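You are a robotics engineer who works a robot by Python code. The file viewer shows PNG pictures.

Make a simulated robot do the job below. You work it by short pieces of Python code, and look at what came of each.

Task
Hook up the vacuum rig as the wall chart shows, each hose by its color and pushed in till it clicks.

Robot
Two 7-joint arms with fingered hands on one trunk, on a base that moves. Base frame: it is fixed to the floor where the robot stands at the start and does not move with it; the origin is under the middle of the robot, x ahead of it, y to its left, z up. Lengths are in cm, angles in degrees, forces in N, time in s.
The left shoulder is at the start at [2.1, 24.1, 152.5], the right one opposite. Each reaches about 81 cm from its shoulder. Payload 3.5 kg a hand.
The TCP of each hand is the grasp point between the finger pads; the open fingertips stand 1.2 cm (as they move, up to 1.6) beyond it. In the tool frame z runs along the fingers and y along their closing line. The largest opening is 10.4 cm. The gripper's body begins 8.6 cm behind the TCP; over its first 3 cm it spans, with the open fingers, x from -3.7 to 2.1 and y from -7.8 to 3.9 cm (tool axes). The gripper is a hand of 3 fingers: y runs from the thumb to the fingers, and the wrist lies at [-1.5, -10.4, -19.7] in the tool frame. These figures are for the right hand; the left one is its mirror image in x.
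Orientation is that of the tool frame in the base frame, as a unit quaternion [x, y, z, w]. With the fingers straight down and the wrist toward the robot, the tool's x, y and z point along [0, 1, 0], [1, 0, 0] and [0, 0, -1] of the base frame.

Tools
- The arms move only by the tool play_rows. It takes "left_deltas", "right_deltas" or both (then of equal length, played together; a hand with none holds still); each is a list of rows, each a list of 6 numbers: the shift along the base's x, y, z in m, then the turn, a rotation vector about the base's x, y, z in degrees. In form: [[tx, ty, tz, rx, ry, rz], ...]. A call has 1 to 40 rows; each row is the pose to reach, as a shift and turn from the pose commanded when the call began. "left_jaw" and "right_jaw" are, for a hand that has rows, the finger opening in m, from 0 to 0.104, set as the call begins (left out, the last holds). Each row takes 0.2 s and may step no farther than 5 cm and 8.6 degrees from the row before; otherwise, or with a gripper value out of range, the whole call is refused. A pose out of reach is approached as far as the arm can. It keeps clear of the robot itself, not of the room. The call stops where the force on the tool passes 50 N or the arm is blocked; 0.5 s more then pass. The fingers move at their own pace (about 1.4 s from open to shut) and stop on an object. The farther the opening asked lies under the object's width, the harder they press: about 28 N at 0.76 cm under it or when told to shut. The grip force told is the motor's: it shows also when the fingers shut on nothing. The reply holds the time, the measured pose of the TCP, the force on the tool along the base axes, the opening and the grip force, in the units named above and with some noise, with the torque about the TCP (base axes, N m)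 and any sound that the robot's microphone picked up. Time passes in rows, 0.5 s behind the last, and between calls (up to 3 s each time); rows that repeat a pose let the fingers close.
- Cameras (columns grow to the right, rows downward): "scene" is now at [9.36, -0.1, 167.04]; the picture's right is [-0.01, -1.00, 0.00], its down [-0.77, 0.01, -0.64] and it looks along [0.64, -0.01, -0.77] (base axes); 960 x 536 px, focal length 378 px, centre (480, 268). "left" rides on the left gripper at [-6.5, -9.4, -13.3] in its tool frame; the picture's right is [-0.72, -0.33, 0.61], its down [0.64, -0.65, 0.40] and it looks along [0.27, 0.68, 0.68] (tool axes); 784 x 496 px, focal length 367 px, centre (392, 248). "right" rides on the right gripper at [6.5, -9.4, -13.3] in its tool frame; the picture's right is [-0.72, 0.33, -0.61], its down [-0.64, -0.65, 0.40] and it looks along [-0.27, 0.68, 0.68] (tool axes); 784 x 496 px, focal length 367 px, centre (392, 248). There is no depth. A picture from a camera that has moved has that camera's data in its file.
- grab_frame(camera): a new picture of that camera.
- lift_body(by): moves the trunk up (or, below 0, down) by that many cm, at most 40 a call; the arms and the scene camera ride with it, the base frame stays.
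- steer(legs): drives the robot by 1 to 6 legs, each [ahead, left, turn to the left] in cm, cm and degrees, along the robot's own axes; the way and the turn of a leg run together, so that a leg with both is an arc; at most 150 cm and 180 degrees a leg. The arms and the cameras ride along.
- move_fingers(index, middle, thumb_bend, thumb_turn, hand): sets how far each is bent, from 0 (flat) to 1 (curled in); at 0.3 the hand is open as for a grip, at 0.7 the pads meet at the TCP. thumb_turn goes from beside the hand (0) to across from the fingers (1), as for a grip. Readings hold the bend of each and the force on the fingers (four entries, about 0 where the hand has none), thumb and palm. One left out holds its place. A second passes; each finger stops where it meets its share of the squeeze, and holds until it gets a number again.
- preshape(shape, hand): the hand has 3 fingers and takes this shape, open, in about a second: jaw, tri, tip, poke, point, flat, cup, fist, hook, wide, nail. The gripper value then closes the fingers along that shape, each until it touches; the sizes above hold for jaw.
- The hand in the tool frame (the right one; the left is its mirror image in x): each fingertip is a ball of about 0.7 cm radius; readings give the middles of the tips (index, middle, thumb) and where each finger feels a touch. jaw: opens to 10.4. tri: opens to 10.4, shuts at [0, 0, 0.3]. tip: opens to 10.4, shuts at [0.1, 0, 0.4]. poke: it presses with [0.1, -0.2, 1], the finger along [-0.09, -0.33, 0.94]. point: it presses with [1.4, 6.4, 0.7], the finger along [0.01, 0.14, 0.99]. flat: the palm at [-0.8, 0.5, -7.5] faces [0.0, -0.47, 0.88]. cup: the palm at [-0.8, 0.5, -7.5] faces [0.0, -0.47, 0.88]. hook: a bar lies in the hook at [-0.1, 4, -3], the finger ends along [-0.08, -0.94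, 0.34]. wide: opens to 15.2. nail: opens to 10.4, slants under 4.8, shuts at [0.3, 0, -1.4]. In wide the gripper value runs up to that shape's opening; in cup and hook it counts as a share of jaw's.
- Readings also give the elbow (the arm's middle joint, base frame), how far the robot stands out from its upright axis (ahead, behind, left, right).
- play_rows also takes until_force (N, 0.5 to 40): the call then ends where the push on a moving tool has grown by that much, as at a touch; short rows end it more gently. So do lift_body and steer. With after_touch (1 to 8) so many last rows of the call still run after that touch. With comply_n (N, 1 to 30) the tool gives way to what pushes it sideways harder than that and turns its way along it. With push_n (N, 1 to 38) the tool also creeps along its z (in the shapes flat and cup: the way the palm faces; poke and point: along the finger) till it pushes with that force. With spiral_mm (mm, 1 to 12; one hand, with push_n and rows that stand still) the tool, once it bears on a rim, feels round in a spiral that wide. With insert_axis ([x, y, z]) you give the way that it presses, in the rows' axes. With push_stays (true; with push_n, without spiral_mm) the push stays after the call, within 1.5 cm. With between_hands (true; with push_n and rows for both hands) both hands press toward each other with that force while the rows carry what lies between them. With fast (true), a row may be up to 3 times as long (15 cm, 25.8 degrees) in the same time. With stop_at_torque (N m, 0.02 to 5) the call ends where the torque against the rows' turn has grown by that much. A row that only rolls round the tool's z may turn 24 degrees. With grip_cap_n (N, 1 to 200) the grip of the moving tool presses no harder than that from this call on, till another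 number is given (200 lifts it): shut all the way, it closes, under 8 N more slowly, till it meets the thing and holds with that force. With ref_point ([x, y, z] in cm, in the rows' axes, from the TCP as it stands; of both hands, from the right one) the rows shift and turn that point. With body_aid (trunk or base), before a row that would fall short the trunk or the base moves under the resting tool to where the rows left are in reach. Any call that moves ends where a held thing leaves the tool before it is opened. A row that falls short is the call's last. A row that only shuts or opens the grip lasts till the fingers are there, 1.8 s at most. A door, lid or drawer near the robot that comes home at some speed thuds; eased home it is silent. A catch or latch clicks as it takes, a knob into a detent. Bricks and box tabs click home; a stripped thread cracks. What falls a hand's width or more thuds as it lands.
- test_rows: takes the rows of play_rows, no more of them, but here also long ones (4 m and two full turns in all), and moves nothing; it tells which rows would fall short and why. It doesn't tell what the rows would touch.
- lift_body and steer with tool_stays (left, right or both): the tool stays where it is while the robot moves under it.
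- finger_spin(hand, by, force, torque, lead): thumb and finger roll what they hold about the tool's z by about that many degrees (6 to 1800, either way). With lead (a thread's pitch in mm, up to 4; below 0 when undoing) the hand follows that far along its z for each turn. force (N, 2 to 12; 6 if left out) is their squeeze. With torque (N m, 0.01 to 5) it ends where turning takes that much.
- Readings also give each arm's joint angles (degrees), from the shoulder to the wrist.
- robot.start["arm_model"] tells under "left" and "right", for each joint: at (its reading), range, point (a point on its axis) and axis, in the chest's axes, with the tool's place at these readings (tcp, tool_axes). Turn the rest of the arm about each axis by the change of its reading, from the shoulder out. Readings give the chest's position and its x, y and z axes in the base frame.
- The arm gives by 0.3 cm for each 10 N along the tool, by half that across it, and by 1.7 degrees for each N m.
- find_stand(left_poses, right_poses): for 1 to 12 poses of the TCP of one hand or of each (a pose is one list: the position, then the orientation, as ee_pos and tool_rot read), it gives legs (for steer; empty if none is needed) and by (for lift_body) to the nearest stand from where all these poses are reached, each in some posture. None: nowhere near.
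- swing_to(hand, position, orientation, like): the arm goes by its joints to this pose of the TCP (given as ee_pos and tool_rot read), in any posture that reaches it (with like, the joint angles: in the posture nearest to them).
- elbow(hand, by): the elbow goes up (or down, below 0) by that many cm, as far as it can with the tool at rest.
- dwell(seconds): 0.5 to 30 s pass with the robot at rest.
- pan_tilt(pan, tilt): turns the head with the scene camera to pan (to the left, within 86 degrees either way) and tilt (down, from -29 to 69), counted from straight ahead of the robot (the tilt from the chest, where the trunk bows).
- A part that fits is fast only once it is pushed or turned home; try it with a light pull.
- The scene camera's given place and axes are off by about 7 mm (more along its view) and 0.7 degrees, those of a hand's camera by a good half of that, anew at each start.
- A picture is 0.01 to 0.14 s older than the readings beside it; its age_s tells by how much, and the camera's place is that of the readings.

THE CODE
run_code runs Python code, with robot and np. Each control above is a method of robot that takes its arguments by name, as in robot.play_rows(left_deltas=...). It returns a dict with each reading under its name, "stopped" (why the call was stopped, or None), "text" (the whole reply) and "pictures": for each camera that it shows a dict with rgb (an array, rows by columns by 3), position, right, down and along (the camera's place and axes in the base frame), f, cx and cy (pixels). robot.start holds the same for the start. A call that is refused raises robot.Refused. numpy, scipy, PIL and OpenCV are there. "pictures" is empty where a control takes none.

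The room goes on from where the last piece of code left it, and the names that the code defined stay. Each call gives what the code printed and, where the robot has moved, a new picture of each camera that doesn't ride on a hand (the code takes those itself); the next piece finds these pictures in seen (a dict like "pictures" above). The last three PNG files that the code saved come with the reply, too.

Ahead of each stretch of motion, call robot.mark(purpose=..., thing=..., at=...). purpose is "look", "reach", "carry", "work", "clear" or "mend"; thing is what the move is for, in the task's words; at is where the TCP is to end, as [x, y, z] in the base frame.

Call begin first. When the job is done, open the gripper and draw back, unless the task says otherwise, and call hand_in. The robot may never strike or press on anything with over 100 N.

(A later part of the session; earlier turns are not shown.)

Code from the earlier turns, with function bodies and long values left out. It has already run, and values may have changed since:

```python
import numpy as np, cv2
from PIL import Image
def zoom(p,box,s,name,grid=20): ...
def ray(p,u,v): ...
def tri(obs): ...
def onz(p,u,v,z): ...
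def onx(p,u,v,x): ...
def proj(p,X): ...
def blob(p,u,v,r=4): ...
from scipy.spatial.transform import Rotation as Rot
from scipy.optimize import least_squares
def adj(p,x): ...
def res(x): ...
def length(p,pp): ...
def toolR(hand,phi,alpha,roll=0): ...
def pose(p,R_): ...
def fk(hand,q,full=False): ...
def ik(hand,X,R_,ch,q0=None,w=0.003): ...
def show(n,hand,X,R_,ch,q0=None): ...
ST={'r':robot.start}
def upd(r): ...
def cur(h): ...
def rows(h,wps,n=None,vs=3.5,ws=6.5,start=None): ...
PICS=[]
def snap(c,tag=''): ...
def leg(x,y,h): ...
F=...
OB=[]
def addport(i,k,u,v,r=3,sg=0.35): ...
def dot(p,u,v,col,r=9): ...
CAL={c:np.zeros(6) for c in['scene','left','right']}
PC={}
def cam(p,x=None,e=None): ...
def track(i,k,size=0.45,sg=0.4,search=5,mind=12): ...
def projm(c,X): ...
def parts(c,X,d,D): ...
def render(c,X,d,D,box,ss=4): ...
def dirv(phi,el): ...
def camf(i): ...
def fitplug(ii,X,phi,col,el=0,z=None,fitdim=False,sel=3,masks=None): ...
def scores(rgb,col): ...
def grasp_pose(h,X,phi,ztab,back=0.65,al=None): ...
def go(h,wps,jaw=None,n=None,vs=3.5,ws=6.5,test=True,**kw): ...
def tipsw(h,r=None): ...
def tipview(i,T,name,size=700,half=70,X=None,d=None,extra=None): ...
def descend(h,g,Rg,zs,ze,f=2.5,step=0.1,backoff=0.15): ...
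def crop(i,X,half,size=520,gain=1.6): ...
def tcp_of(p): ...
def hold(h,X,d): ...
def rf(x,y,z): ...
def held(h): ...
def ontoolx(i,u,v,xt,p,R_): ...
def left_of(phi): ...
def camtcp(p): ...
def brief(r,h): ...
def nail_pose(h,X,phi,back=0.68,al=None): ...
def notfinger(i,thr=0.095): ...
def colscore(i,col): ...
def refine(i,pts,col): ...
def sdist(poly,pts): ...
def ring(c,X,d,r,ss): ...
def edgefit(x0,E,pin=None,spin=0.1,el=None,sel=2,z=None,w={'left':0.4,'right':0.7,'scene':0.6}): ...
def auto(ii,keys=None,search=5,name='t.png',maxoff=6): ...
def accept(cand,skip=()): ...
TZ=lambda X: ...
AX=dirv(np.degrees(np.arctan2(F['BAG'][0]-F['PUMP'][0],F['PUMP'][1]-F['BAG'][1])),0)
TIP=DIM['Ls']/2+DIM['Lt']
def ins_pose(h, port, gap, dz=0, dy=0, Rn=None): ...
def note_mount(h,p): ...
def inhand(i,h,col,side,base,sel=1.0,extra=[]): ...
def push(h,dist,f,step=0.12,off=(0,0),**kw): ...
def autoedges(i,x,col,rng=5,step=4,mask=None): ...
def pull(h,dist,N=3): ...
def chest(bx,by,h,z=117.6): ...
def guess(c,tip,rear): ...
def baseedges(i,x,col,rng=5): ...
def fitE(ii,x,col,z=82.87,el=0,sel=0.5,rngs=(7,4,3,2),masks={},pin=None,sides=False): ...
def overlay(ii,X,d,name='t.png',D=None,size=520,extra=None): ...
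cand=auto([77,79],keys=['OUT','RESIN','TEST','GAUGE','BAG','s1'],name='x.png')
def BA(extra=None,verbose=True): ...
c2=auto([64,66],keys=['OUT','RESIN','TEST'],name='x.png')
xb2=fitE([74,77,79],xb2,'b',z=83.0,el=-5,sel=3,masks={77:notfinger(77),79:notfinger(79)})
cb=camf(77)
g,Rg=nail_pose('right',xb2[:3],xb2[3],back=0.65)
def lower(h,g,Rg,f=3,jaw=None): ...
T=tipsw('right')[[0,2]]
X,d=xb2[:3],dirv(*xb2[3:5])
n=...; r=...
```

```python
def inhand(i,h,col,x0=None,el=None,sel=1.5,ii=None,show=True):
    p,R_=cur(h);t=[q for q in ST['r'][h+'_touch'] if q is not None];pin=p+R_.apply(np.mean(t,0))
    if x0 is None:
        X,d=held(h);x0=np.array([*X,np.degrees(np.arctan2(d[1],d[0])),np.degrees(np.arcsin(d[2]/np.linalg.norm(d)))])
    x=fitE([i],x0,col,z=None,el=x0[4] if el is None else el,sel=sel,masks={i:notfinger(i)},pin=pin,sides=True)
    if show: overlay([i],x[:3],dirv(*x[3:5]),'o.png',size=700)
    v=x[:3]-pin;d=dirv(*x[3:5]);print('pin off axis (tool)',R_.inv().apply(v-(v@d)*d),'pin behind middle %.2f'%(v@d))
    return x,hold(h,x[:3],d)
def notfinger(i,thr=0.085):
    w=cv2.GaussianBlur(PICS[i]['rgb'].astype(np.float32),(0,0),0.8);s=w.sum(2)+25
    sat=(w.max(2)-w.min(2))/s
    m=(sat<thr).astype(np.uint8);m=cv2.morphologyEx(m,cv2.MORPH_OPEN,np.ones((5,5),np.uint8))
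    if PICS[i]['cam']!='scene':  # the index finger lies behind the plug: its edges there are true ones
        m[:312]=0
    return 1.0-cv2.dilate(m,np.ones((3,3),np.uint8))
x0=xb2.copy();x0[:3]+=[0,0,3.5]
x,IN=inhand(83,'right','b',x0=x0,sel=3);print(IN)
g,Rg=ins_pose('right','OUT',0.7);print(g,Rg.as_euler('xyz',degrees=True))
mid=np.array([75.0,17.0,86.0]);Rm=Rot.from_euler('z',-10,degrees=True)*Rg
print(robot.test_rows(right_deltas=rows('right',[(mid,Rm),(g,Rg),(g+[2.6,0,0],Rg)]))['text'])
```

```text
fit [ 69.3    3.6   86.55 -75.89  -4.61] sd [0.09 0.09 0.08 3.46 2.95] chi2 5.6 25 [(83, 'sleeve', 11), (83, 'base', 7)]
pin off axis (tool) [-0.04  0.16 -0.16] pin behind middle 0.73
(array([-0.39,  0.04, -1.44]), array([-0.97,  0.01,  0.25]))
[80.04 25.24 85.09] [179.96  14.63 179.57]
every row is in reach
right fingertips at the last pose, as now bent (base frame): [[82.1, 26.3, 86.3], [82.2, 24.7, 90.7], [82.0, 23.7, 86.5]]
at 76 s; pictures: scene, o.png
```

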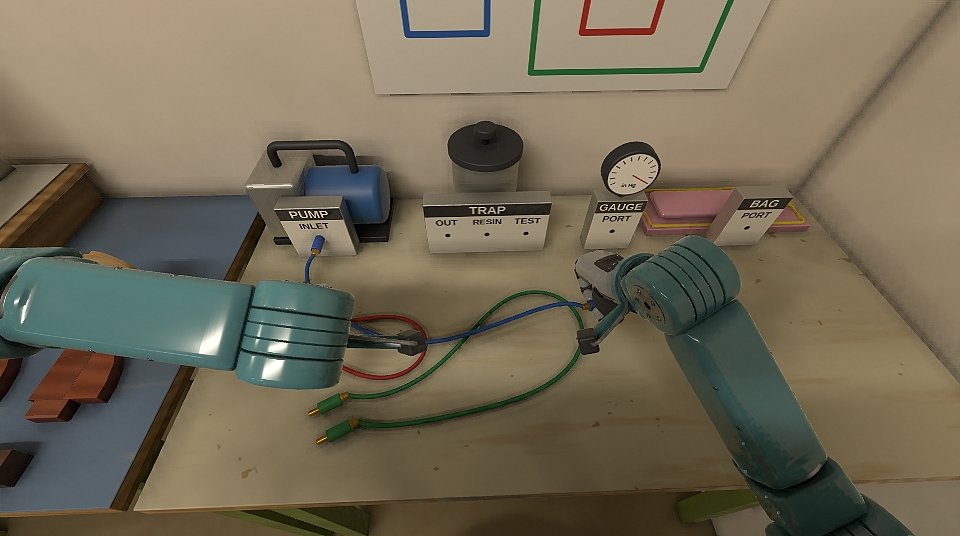

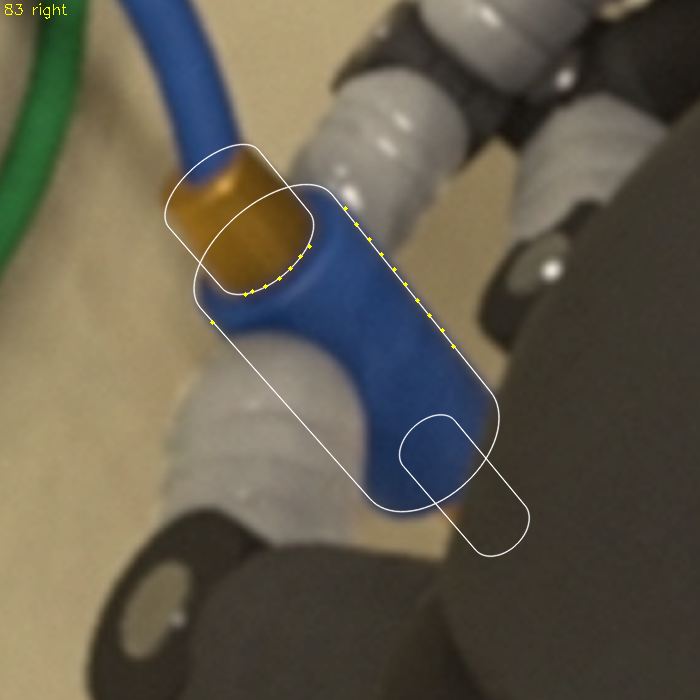

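```python
MT={'left':(np.array([-6.49,-9.41,-13.24]),np.array([[-0.72,-0.326,0.613],[0.64,-0.654,0.404],[0.269,0.683,0.679]])),
    'right':(np.array([6.49,-9.41,-13.24]),np.array([[-0.72,0.326,-0.613],[-0.64,-0.654,0.404],[-0.269,0.683,0.679]]))}
def tied(i):
    # copy of picture i whose camera pose is tied to the present TCP reading
    q=dict(PICS[i]);h=q['cam'];p,R_=cur(h);q['position']=p+R_.apply(MT[h][0]);q['right'],q['down'],q['along']=R_.apply(MT[h][1]);q['tag']='tied';PICS.append(q)
    print('camera minus tied (tool)',R_.inv().apply(PICS[i]['position']-q['position']),np.degrees(np.cross(q['along'],PICS[i]['along'])));return len(PICS)-1
j=tied(83);x,IN=inhand(j,'right','b',x0=x,sel=3);print(IN)
g,Rg=ins_pose('right','OUT',0.7)
mid=np.array([75.0,17.0,86.0]);Rm=Rot.from_euler('z',-10,degrees=True)*Rg
r=go('right',[(np.array([71,9.5,86.6]),toolR('right',-48,12)),(mid,Rm)],vs=2.5,ws=6.5)
b=snap('right','h5');c=snap('scene','h5');n=len(PICS);Image.fromarray(b['rgb']).save('r.png')
cand=auto([n-2],keys=['OUT','RESIN','TEST','PUMP'],name='x.png',maxoff=8)
j=tied(n-2);x,IN2=inhand(j,'right','b',sel=2);print(IN2)
```

```text
camera minus tied (tool) [-0.05  0.1  -0.06] [ 0.08 -0.04  0.11]
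fit [ 69.2    3.57  86.45 -75.9   -4.57] sd [0.09 0.09 0.08 3.46 2.95] chi2 1.1 25 [(85, 'sleeve', 11), (85, 'base', 7)]
pin off axis (tool) [-0.02  0.06 -0.07] pin behind middle 0.74
(array([-0.39, -0.06, -1.35]), array([-0.97,  0.01,  0.25]))
t 79.1 stopped None
   right ee_pos [75.01, 16.85, 85.96]
   right tool_rot [0.089, 0.988, -0.009, 0.124]
   right ft_force [1.3, -0.3, -0.5]
   right moment [-0.02, -0.01, 0.0]
   right grip_width 1.06
   right grasp_force 5.2
   right finger forces [5.1, 0.0, 0.0, 0.0, 5.0, 0.0]
   right fingertips [[0.3, 1.23, -1.22], [-0.92, -0.43, -5.62], [0.31, -1.38, -1.48]]
   right touch [[0.33, 0.69, -1.4], None, [0.29, -0.88, -1.5]]
   right joint angles [45.7, 15.7, -36.5, 96.7, 49.3, -78.8, -41.4]
   right elbow [49.31, -8.66, 95.21]
   robot x, y, heading: [22.51, 22.38, -0.6]
   chest position: [27.98, 21.89, 117.75]
86 right PUMP [493.7 112.6] (27.7, array([-3. , -1.8]), 7)
camera minus tied (tool) [-0.08  0.03 -0.08] [ 0.18 -0.07  0.1 ]
fit [ 75.06  16.8   87.35 -10.07  -0.32] sd [0.09 0.07 0.07 2.66 1.98] chi2 1.4 25 [(88, 'sleeve', 11), (88, 'base', 7)]
pin off axis (tool) [-0.02  0.06 -0.07] pin behind middle 0.72
(array([-0.4 , -0.03, -1.34]), array([-0.97,  0.  ,  0.25]))
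at 79 s; pictures: scene, r.png, x.png, o.png
```

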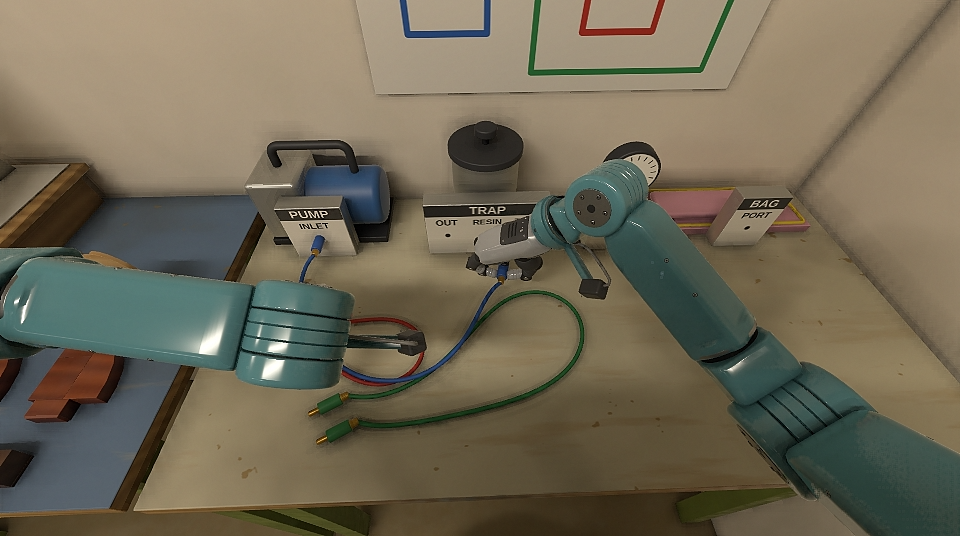

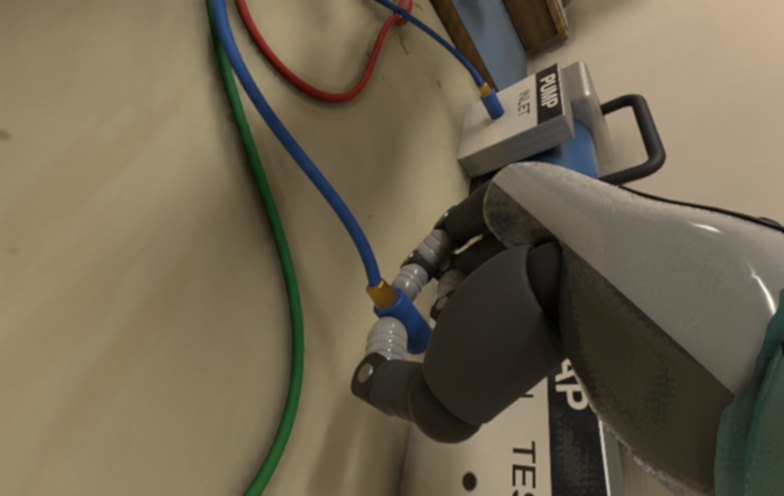

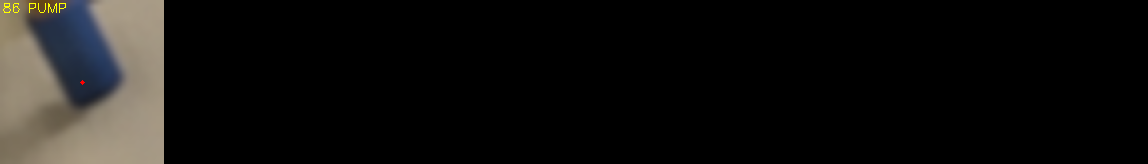

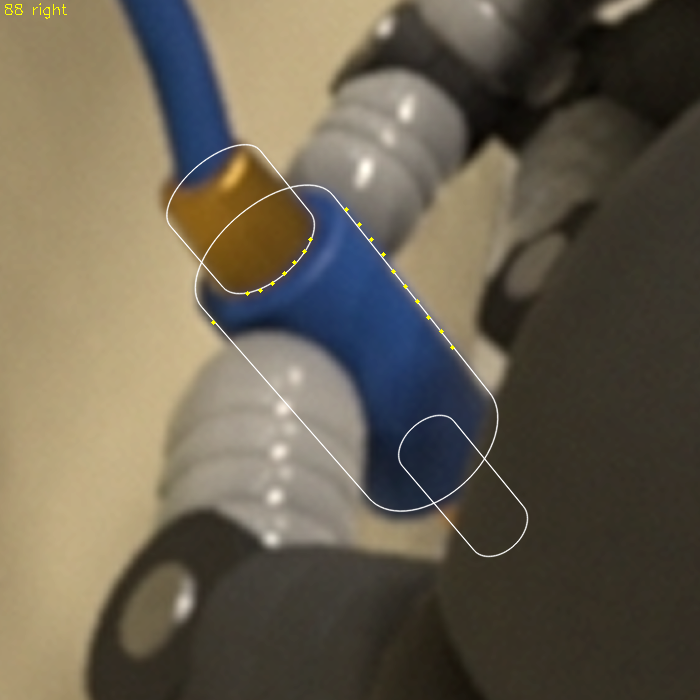

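```python
u,v=469,481
for _ in range(3): u,v=blob(PICS[86],u,v,12)
print(u,v,proj(camf(86),F['TEST']),proj(camf(88),F['TEST']))
OB.append((86,'TEST',u,v,0.5));BA(extra=TZ,verbose=False);print(PC[86],CAL['right'],F['OUT'],F['TEST'])
x,IN=inhand(88,'right','b',sel=2,show=False);print(IN)
print('TEST seen on its face from tied pose',onx(camf(88),u,v,F['TEST'][0])-F['TEST'])
g,Rg=ins_pose('right','OUT',0.7);print(g)
r=go('right',[(g+[-1.2,-1.5,0.2],Rg),(g,Rg)],vs=2.0)
b=snap('right','h6');c=snap('scene','h6');a=snap('left','h6');n=len(PICS);Image.fromarray(b['rgb']).save('r.png')
j=tied(n-3);x,IN2=inhand(j,'right','b',sel=2,show=False);print(IN2);print('tip',x[:3]+dirv(*x[3:5])*TIP,'port',F['OUT'])
overlay([j,n-2],x[:3],dirv(*x[3:5]),'o.png',size=700,extra=[F['OUT']])
```

```text
468.90439449476287 481.1395518418154 [465.6  481.06] [469.32 479.49]
[-0.05 -0.    0.01  0.01 -0.03  0.02] [ 0.1  -0.19 -0.17 -0.03  0.14 -0.01] [83.53 25.36 86.61] [83.58 12.35 86.6 ]
fit [ 74.98  16.81  87.35 -10.2   -0.33] sd [0.09 0.07 0.07 2.68 1.98] chi2 1.3 25 [(88, 'sleeve', 11), (88, 'base', 7)]
pin off axis (tool) [-0.02  0.05 -0.06] pin behind middle 0.64
(array([-0.33, -0.04, -1.35]), array([-0.97,  0.  ,  0.25]))
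TEST seen on its face from tied pose [ 0.   -0.1  -0.12]
[80.11 25.39 85.22]
t 81.0 stopped None
   right ee_pos [80.21, 25.36, 85.26]
   right tool_rot [-0.002, 0.992, -0.001, 0.13]
   right ft_force [1.3, -1.1, -0.2]
   right moment [-0.02, -0.03, -0.02]
   right grip_width 1.12
   right grasp_force 4.8
   right finger forces [6.0, 0.0, 0.0, 0.0, 6.0, 0.1]
   right fingertips [[0.31, 1.2, -1.4], [-1.0, -0.23, -5.74], [0.31, -1.38, -1.48]]
   right touch [[0.32, 0.77, -1.35], None, [0.27, -0.89, -1.5]]
   right joint angles [59.7, 2.2, -44.3, 67.4, 55.7, -70.9, -56.0]
   right elbow [54.56, -1.36, 99.81]
   robot x, y, heading: [22.51, 22.38, -0.6]
   chest position: [27.97, 22.06, 117.57]
camera minus tied (tool) [ 0.08 -0.01  0.02] [0.06 0.03 0.08]
fit [80.22 25.35 86.63  0.5   0.25] sd [0.08 0.08 0.07 2.8  1.98] chi2 2.1 24 [(92, 'sleeve', 10), (92, 'base', 7)]
pin off axis (tool) [-0.02  0.04 -0.06] pin behind middle 0.66
(array([-0.36, -0.01, -1.32]), array([-0.97,  0.  ,  0.25]))
tip [82.96 25.37 86.64] port [83.53 25.36 86.61]
at 81 s; pictures: scene, r.png, o.png
```

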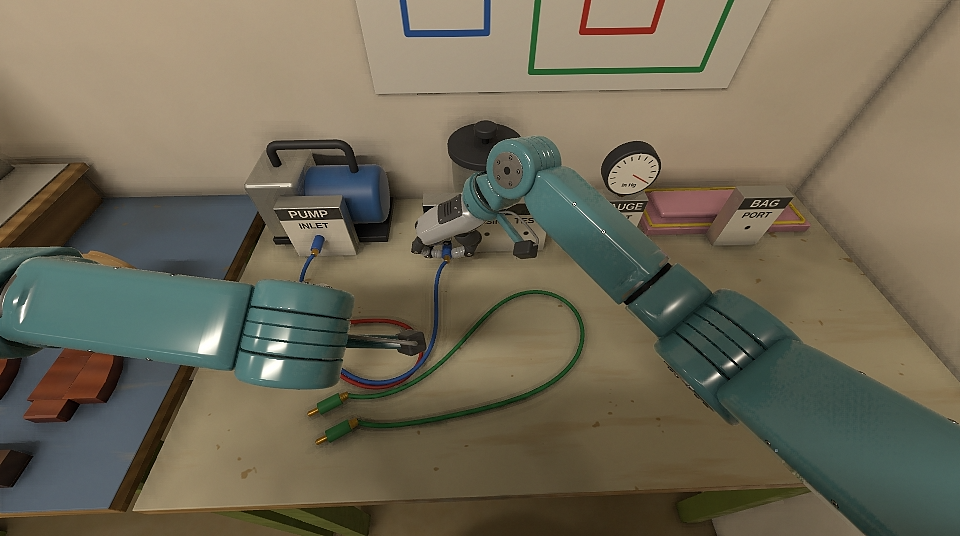

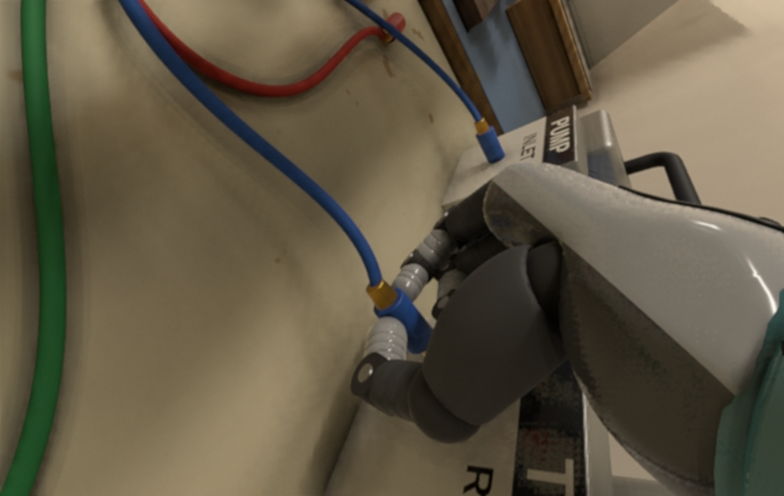

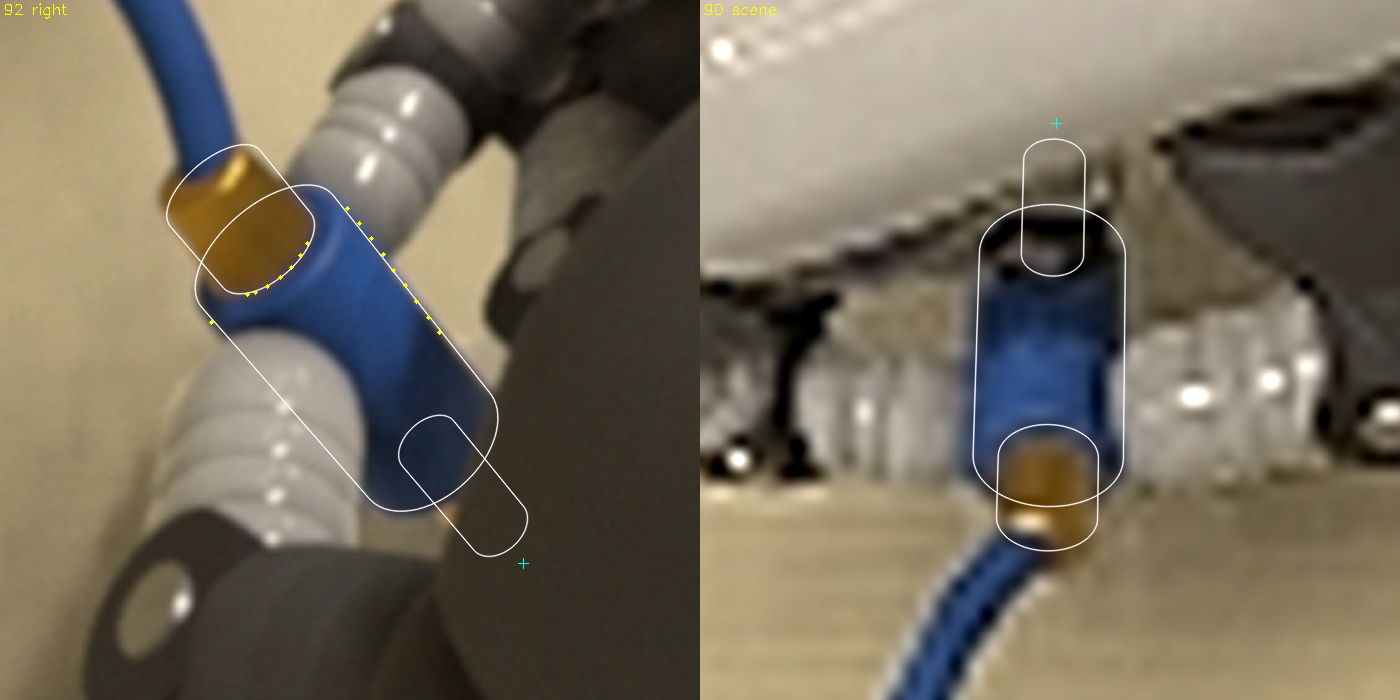

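```python
IN=IN2
robot.mark(purpose='work',thing='blue hose, second plug, into the trap OUT port',at=[82.2,25.3,85.2])
r=push('right',1.7,3.0,step=0.14,off=(-0.03,0.02))
b=snap('right','h7');c=snap('scene','h7');n=len(PICS)
j=tied(n-2);x,IN2=inhand(j,'right','b',sel=3,show=False);print(IN2);print('tip',x[:3]+dirv(*x[3:5])*TIP,'port',F['OUT'])
overlay([j,n-1],x[:3],dirv(*x[3:5]),'o.png',size=700,extra=[F['OUT']])
```

```text
t 83.7 stopped stopped in row 11 (right hand): the force on the tool changed by as much as was asked; the commanded pose now lies on the row's line, as far along as the tool got
   right ee_pos [81.15, 25.46, 85.33]
   right tool_rot [-0.002, 0.991, 0.0, 0.131]
   right ft_force [-1.0, -0.6, -0.7]
   right moment [0.0, 0.01, 0.01]
   right grip_width 1.13
   right grasp_force 4.5
   right finger forces [6.1, 0.1, 0.1, 0.0, 6.1, 0.1]
   right fingertips [[0.31, 1.2, -1.4], [-1.0, -0.23, -5.74], [0.31, -1.38, -1.48]]
   right touch [[0.33, 0.71, -1.38], None, [0.31, -0.95, -1.52]]
   right joint angles [61.4, 0.9, -43.8, 63.2, 56.5, -70.2, -58.2]
   right elbow [55.14, -0.78, 100.27]
   robot x, y, heading: [22.52, 22.38, -0.6]
   chest position: [27.96, 22.05, 117.57]
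   stopped in row 11 (right hand): the force on the tool changed by as much as was asked; the commanded pose now lies on the row's line, as far along as the tool got
camera minus tied (tool) [-0.15  0.   -0.01] [-0.09  0.11  0.06]
fit [81.16 25.34 86.72 -4.65  0.16] sd [0.09 0.09 0.08 3.56 2.92] chi2 2.0 27 [(95, 'sleeve', 13), (95, 'base', 7)]
pin off axis (tool) [-0.02  0.05 -0.07] pin behind middle 0.70
(array([-0.37, -0.12, -1.34]), array([-0.96, -0.09,  0.26]))
tip [83.89 25.11 86.73] port [83.53 25.36 86.61]
at 84 s; pictures: scene, o.png
```

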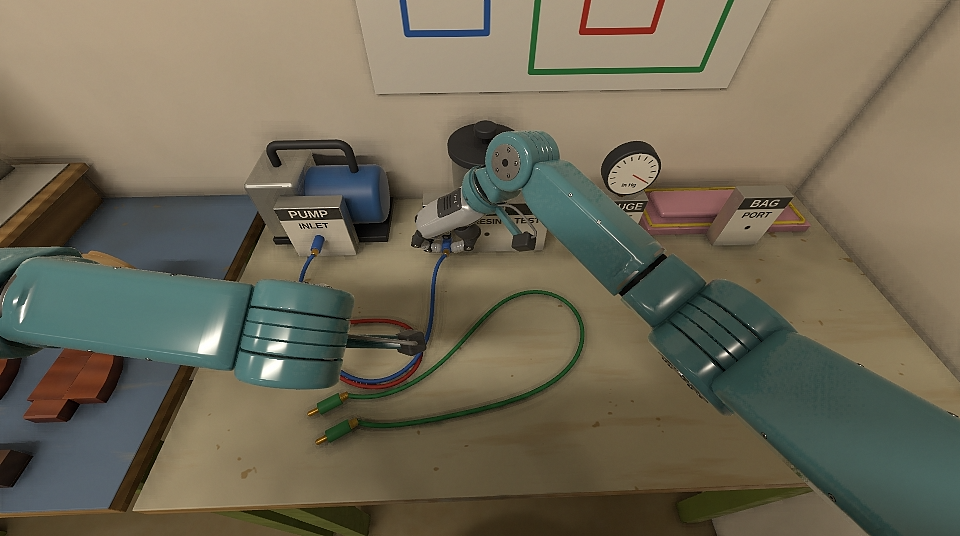

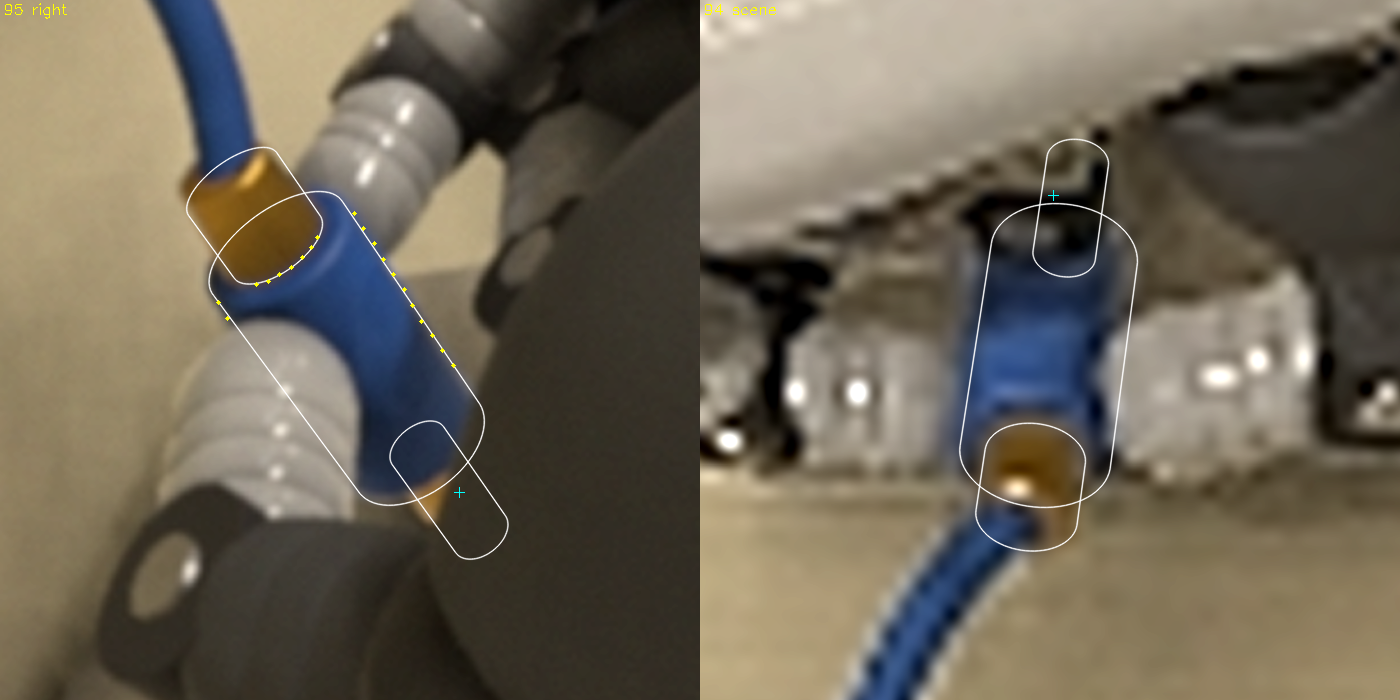

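```python
def seat(h,dist,off=(0,0),f=19,pre=3,step=0.16):
    N=int(np.ceil(dist/step));rr=[[0,off[0]*min(1,k/2)/100,off[1]*min(1,k/2)/100,0,0,0] for k in range(1,pre+1)]
    for k in range(1,N+1): rr.append([float(q)/100 for q in AX*dist*k/N+[0,off[0],off[1]]]+[0,0,0])
    r=upd(robot.play_rows(**{h+'_deltas':rr,h+'_jaw':0.0},grip_cap_n=24,until_force=f));brief(r,h);return r
r=seat('right',1.6,off=(-0.15,-0.13))
b=snap('right','h8');c=snap('scene','h8');n=len(PICS)
j=tied(n-2);x,IN2=inhand(j,'right','b',sel=3,show=False);print(IN2);print('tip',x[:3]+dirv(*x[3:5])*TIP,'port',F['OUT'])
overlay([j,n-1],x[:3],dirv(*x[3:5]),'o.png',size=700,extra=[F['OUT']])
```

```text
t 86.7 stopped None
   right ee_pos [82.3, 25.32, 85.19]
   right tool_rot [-0.004, 0.992, -0.001, 0.128]
   right ft_force [-12.4, -0.7, 0.1]
   right moment [-0.01, -0.18, 0.0]
   right grip_width 0.89
   right grasp_force 23.8
   right finger forces [23.3, 0.0, 0.0, 0.0, 22.8, 0.0]
   right fingertips [[0.35, 1.16, -1.46], [-0.87, -0.29, -5.87], [0.31, -1.31, -1.63]]
   right touch [[0.32, 0.64, -1.37], None, [0.34, -0.92, -1.47]]
   right joint angles [63.5, -0.7, -43.2, 57.1, 57.8, -69.2, -61.8]
   right elbow [55.5, 0.28, 101.48]
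   robot x, y, heading: [22.51, 22.38, -0.6]
   chest position: [27.75, 22.0, 117.53]
   heard: snap
camera minus tied (tool) [ 0.02 -0.04 -0.06] [ 0.02 -0.03 -0.02]
fit [82.16 25.3  86.6   0.77 -0.05] sd [0.1  0.08 0.08 3.44 2.95] chi2 3.2 25 [(98, 'sleeve', 11), (98, 'base', 7)]
pin off axis (tool) [-0.03  0.12 -0.12] pin behind middle 0.54
(array([-0.22, -0.02, -1.4 ]), array([-0.97,  0.01,  0.25]))
tip [84.9  25.34 86.6 ] port [83.53 25.36 86.61]
at 87 s; pictures: scene, o.png
```

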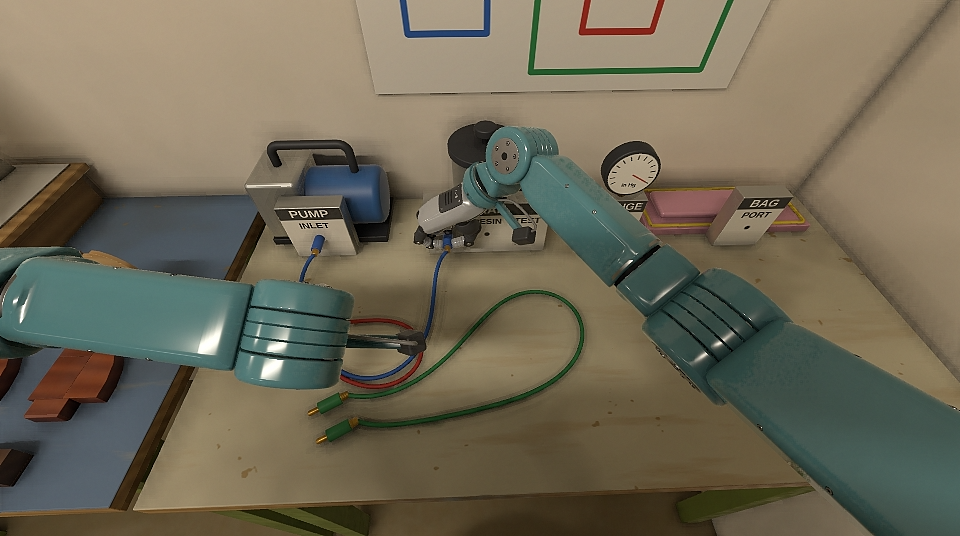

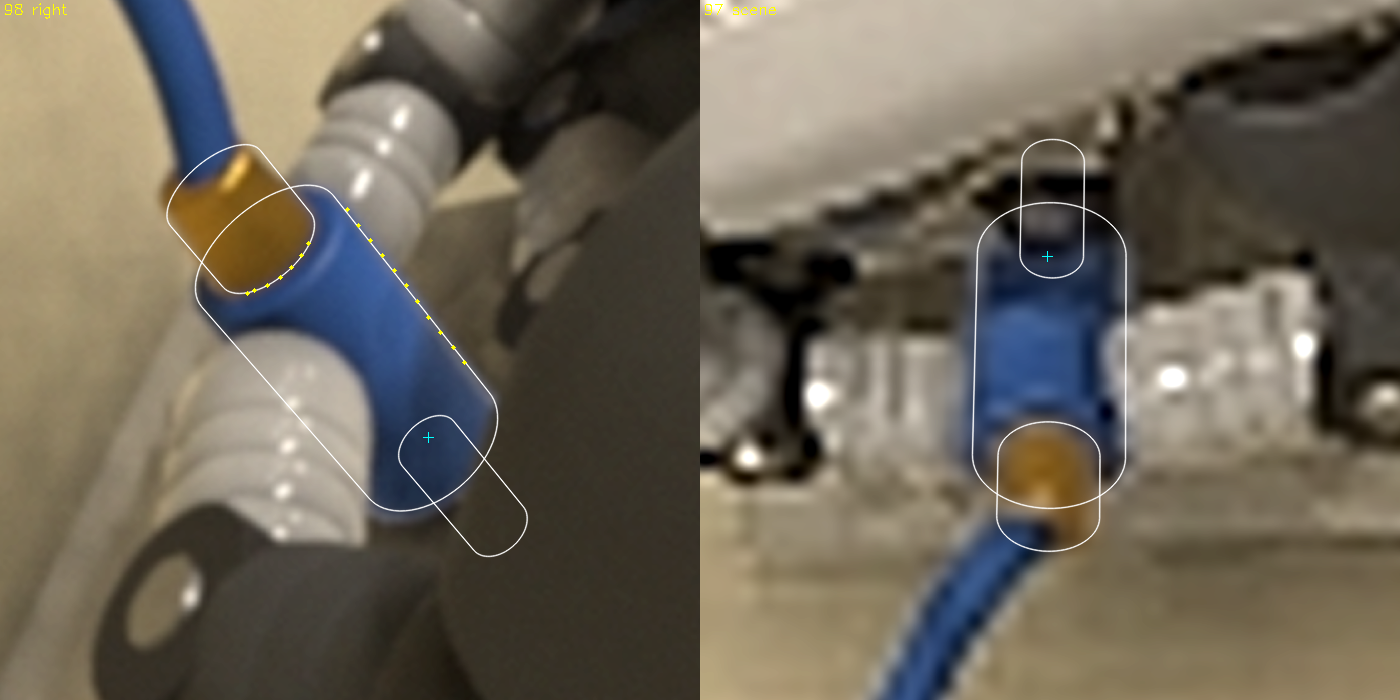

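```python
robot.mark(purpose='work',thing='blue hose, second plug: light pull',at=[81.9,25.3,85.2])
r=pull('right',0.76,N=4)
fx=r['right_mean force'][0];print(fx)
if 2<fx<9:
    p,R_=cur('right');park=rf(41,-13,92);Rp=Rot.from_euler('y',-10,degrees=True)*toolR('right',-90,0)
    rr=[[0.0015,0,0,0,0,0]]*3+rows('right',[(p+[-1.4,0,2.8],R_),(np.array([73.5,19,90.5]),toolR('right',-25,12)),(park,Rp)],vs=3.2,ws=7)
    t=robot.test_rows(right_deltas=rr)['text'];print(t)
    if t.startswith('every'):
        robot.mark(purpose='clear',thing='blue hose, second plug',at=[float(v) for v in park])
        r=upd(robot.play_rows(right_deltas=rr,right_jaw=0.026));brief(r,'right')
        a=snap('left','i0');b=snap('right','i0');c=snap('scene','i0');Image.fromarray(a['rgb']).save('l.png');Image.fromarray(b['rgb']).save('r.png')
```

```text
pull [82.18, 25.18, 85.12] [0.1, 1.8, -0.8] [23.0, 0.0, 0.0, 0.1, 20.7, 0.1] None ['left_mean force: [0.11, -0.09, 0.48]', 'right_mean force: [-0.22, 2.08, -0.35]']
-0.22
at 88 s; pictures: scene
```

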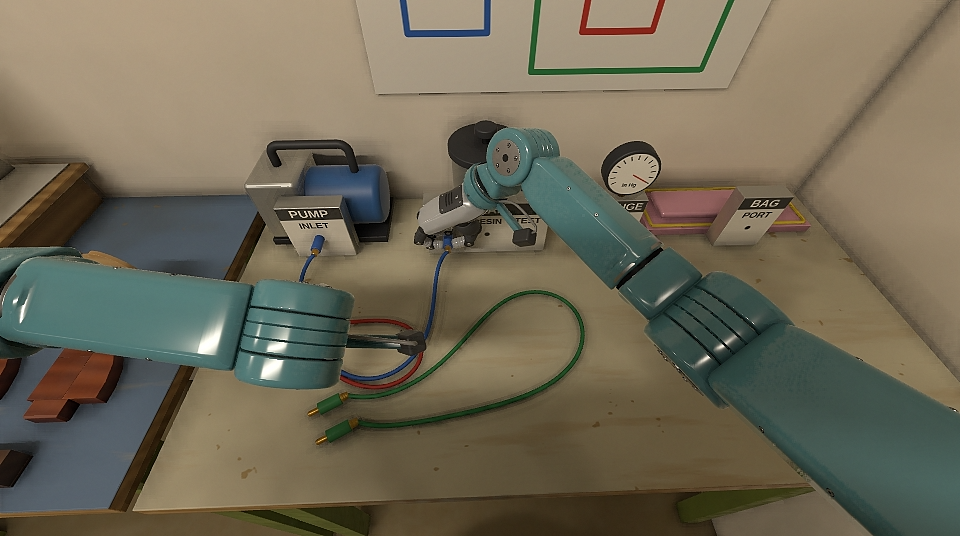

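```python
r=pull('right',0.28,N=2)
fx=r['right_mean force'][0];print(fx)
if 2.5<fx<10:
    p,R_=cur('right');park=rf(41,-13,92);Rp=Rot.from_euler('y',-10,degrees=True)*toolR('right',-90,0)
    rr=[[0.002,0,0,0,0,0]]*3+rows('right',[(p+[-1.4,0,2.8],R_),(np.array([73.5,19,90.5]),toolR('right',-25,12)),(park,Rp)],vs=3.2,ws=7)
    t=robot.test_rows(right_deltas=rr)['text'];print(t)
    if t.startswith('every'):
        robot.mark(purpose='clear',thing='blue hose, second plug',at=[float(v) for v in park])
        r=upd(robot.play_rows(right_deltas=rr,right_jaw=0.026));brief(r,'right')
        a=snap('left','i0');b=snap('right','i0');c=snap('scene','i0');Image.fromarray(a['rgb']).save('l.png');Image.fromarray(b['rgb']).save('r.png')
```

```text
pull [82.11, 25.3, 85.18] [8.8, 1.6, -1.0] [21.7, 0.0, 0.0, 0.0, 20.2, 0.0] None ['left_mean force: [-0.09, 0.01, 0.18]', 'right_mean force: [8.01, 1.56, -0.13]']
8.01
right hand would fall short: row 23 (row 23: joint 4 at its end (1 is at the shoulder); short by 0.5 cm and 3.0 degrees; the last pose is in reach with the trunk moved by 5.0 cm; with body_aid the robot looks for a place from which the rows are in reach)
right fingertips at the last pose, as now bent (base frame): [[63.9, 9.3, 93.6], [61.8, 8.0, 97.7], [61.5, 9.1, 93.3]]
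at 89 s; pictures: scene
```

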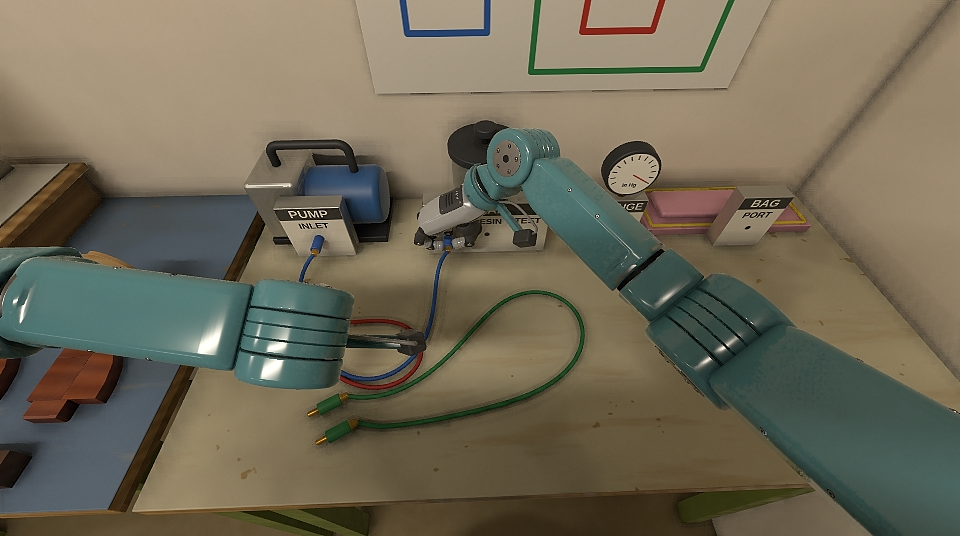

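```python
p,R_=cur('right');park=rf(43.5,-13,91);Rp=Rot.from_euler('y',-7,degrees=True)*toolR('right',-90,0)
rr=[[0.0028,0,0,0,0,0]]*3+rows('right',[(p+[-1.4,0,2.8],R_),(np.array([74,19,90.0]),toolR('right',-25,12)),(park,Rp)],vs=3.2,ws=7)
t=robot.test_rows(right_deltas=rr)['text'];print(t)
if t.startswith('every'):
    robot.mark(purpose='clear',thing='blue hose, second plug',at=[float(v) for v in park])
    r=upd(robot.play_rows(right_deltas=rr,right_jaw=0.026));brief(r,'right')
    a=snap('left','i0');b=snap('right','i0');c=snap('scene','i0');Image.fromarray(a['rgb']).save('l.png');Image.fromarray(b['rgb']).save('r.png')
```

```text
every row is in reach
right fingertips at the last pose, as now bent (base frame): [[66.5, 9.3, 92.5], [64.6, 8.0, 96.8], [64.1, 9.1, 92.4]]
t 93.9 stopped None
   right ee_pos [65.44, 8.94, 91.13]
   right tool_rot [0.702, 0.709, 0.045, 0.041]
   right ft_force [-0.6, 0.5, 0.4]
   right moment [-0.01, 0.03, 0.0]
   right grip_width 2.67
   right grasp_force 0.0
   right finger forces [0.1, 0.0, 0.0, 0.1, 0.0, 0.0]
   right fingertips [[0.23, 2.1, -1.37], [-0.92, -0.36, -4.71], [0.16, -2.13, -1.51]]
   right joint angles [29.2, 19.9, -37.1, 138.4, 1.1, -107.3, 41.1]
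   right elbow [41.76, -10.74, 90.88]
   robot x, y, heading: [22.51, 22.38, -0.6]
   chest position: [28.04, 22.01, 117.6]
at 94 s; pictures: scene, l.png, r.png
```

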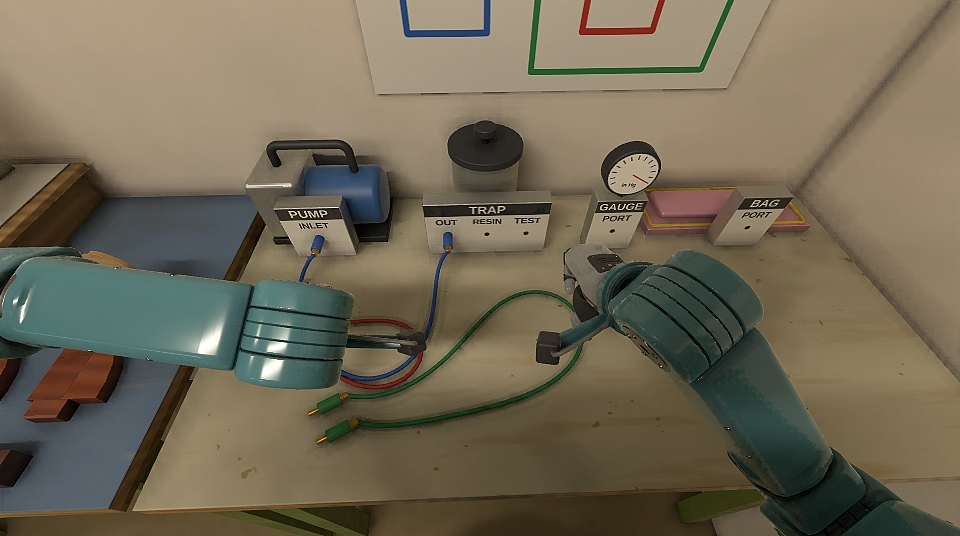

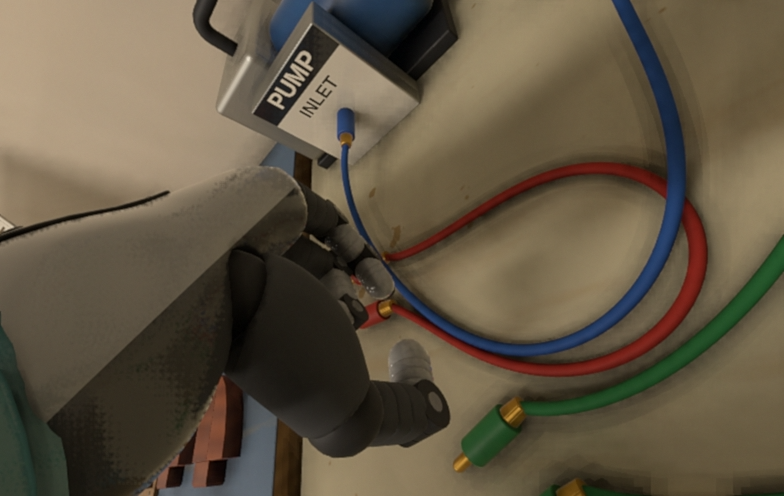

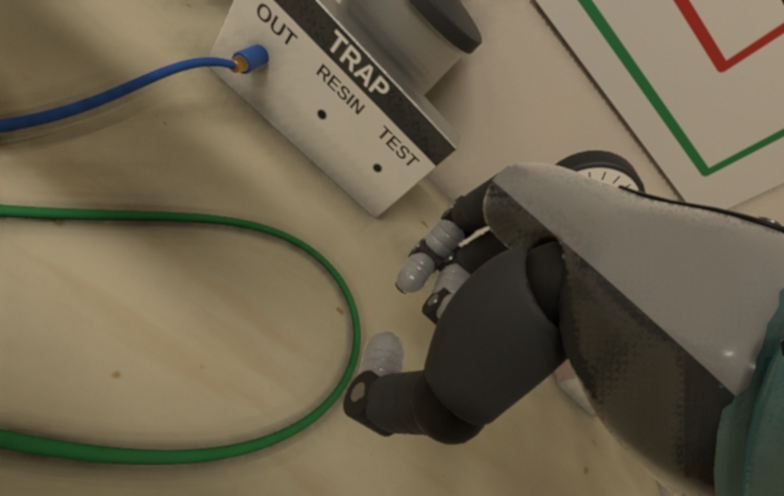

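```python
print([(i,p['cam'],p['tag']) for i,p in enumerate(PICS)][38:50])
def rect(i,p,R_,xt,s=55):
    yy,zz=np.meshgrid(np.arange(-7,7,1/s),np.arange(-7,1.5,1/s));W=p+R_.apply(np.column_stack([np.full(yy.size,xt),yy.ravel(),zz.ravel()]))
    uv=projm(camf(i),W).reshape(*yy.shape,2).astype(np.float32);w=np.clip(cv2.remap(PICS[i]['rgb'],uv[...,0],uv[...,1],cv2.INTER_CUBIC)*1.7,0,255).astype(np.uint8)
    for y in range(-6,7): cv2.line(w,(int((y+7)*s),0),(int((y+7)*s),w.shape[0]),(255,255,0),1);cv2.putText(w,str(y),(int((y+7)*s)+2,12),0,0.45,(255,255,0),1)
    for z in range(-6,2): cv2.line(w,(0,int((z+7)*s)),(w.shape[1],int((z+7)*s)),(255,255,0),1);cv2.putText(w,str(z),(2,int((z+7)*s)-2),0,0.45,(255,255,0),1)
    return w
p45=np.array([79.97,-36.11,81.49]);R45=Rot.from_quat([0.984,0.15,0.098,-0.012])
p58=np.array([74.34,-15.33,87.36]);R58=Rot.from_quat([0.951,-0.293,0.09,0.03])
Image.fromarray(np.vstack([np.hstack([rect(45,p45,R45,-0.2),rect(45,p45,R45,-1.05)]),np.hstack([rect(58,p58,R58,-0.25),rect(58,p58,R58,-1.1)])])).save('t.png')
# joint discs, from two cameras at a time
print('thumb IP',R45.inv().apply(tri([(camf(45),245.0,58.5),(camf(44),431,401)])[0]-p45))
Image.fromarray(np.hstack([crop(44,p45+[0,0,1.4],130,700),crop(45,p45+[0,0,1.4],55,700)])).save('o.png')
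```

```text
[(38, 'left', 'e1'), (39, 'right', 'e1'), (40, 'scene', 'e1'), (41, 'left', 'e2'), (42, 'right', 'e2'), (43, 'scene', 'e2'), (44, 'left', 'e3'), (45, 'right', 'e3'), (46, 'scene', 'e3'), (47, 'left', 'e4'), (48, 'right', 'e4'), (49, 'scene', 'e4')]
thumb IP [-1.19 -4.41 -2.71]
at 94 s; pictures: t.png, o.png
```

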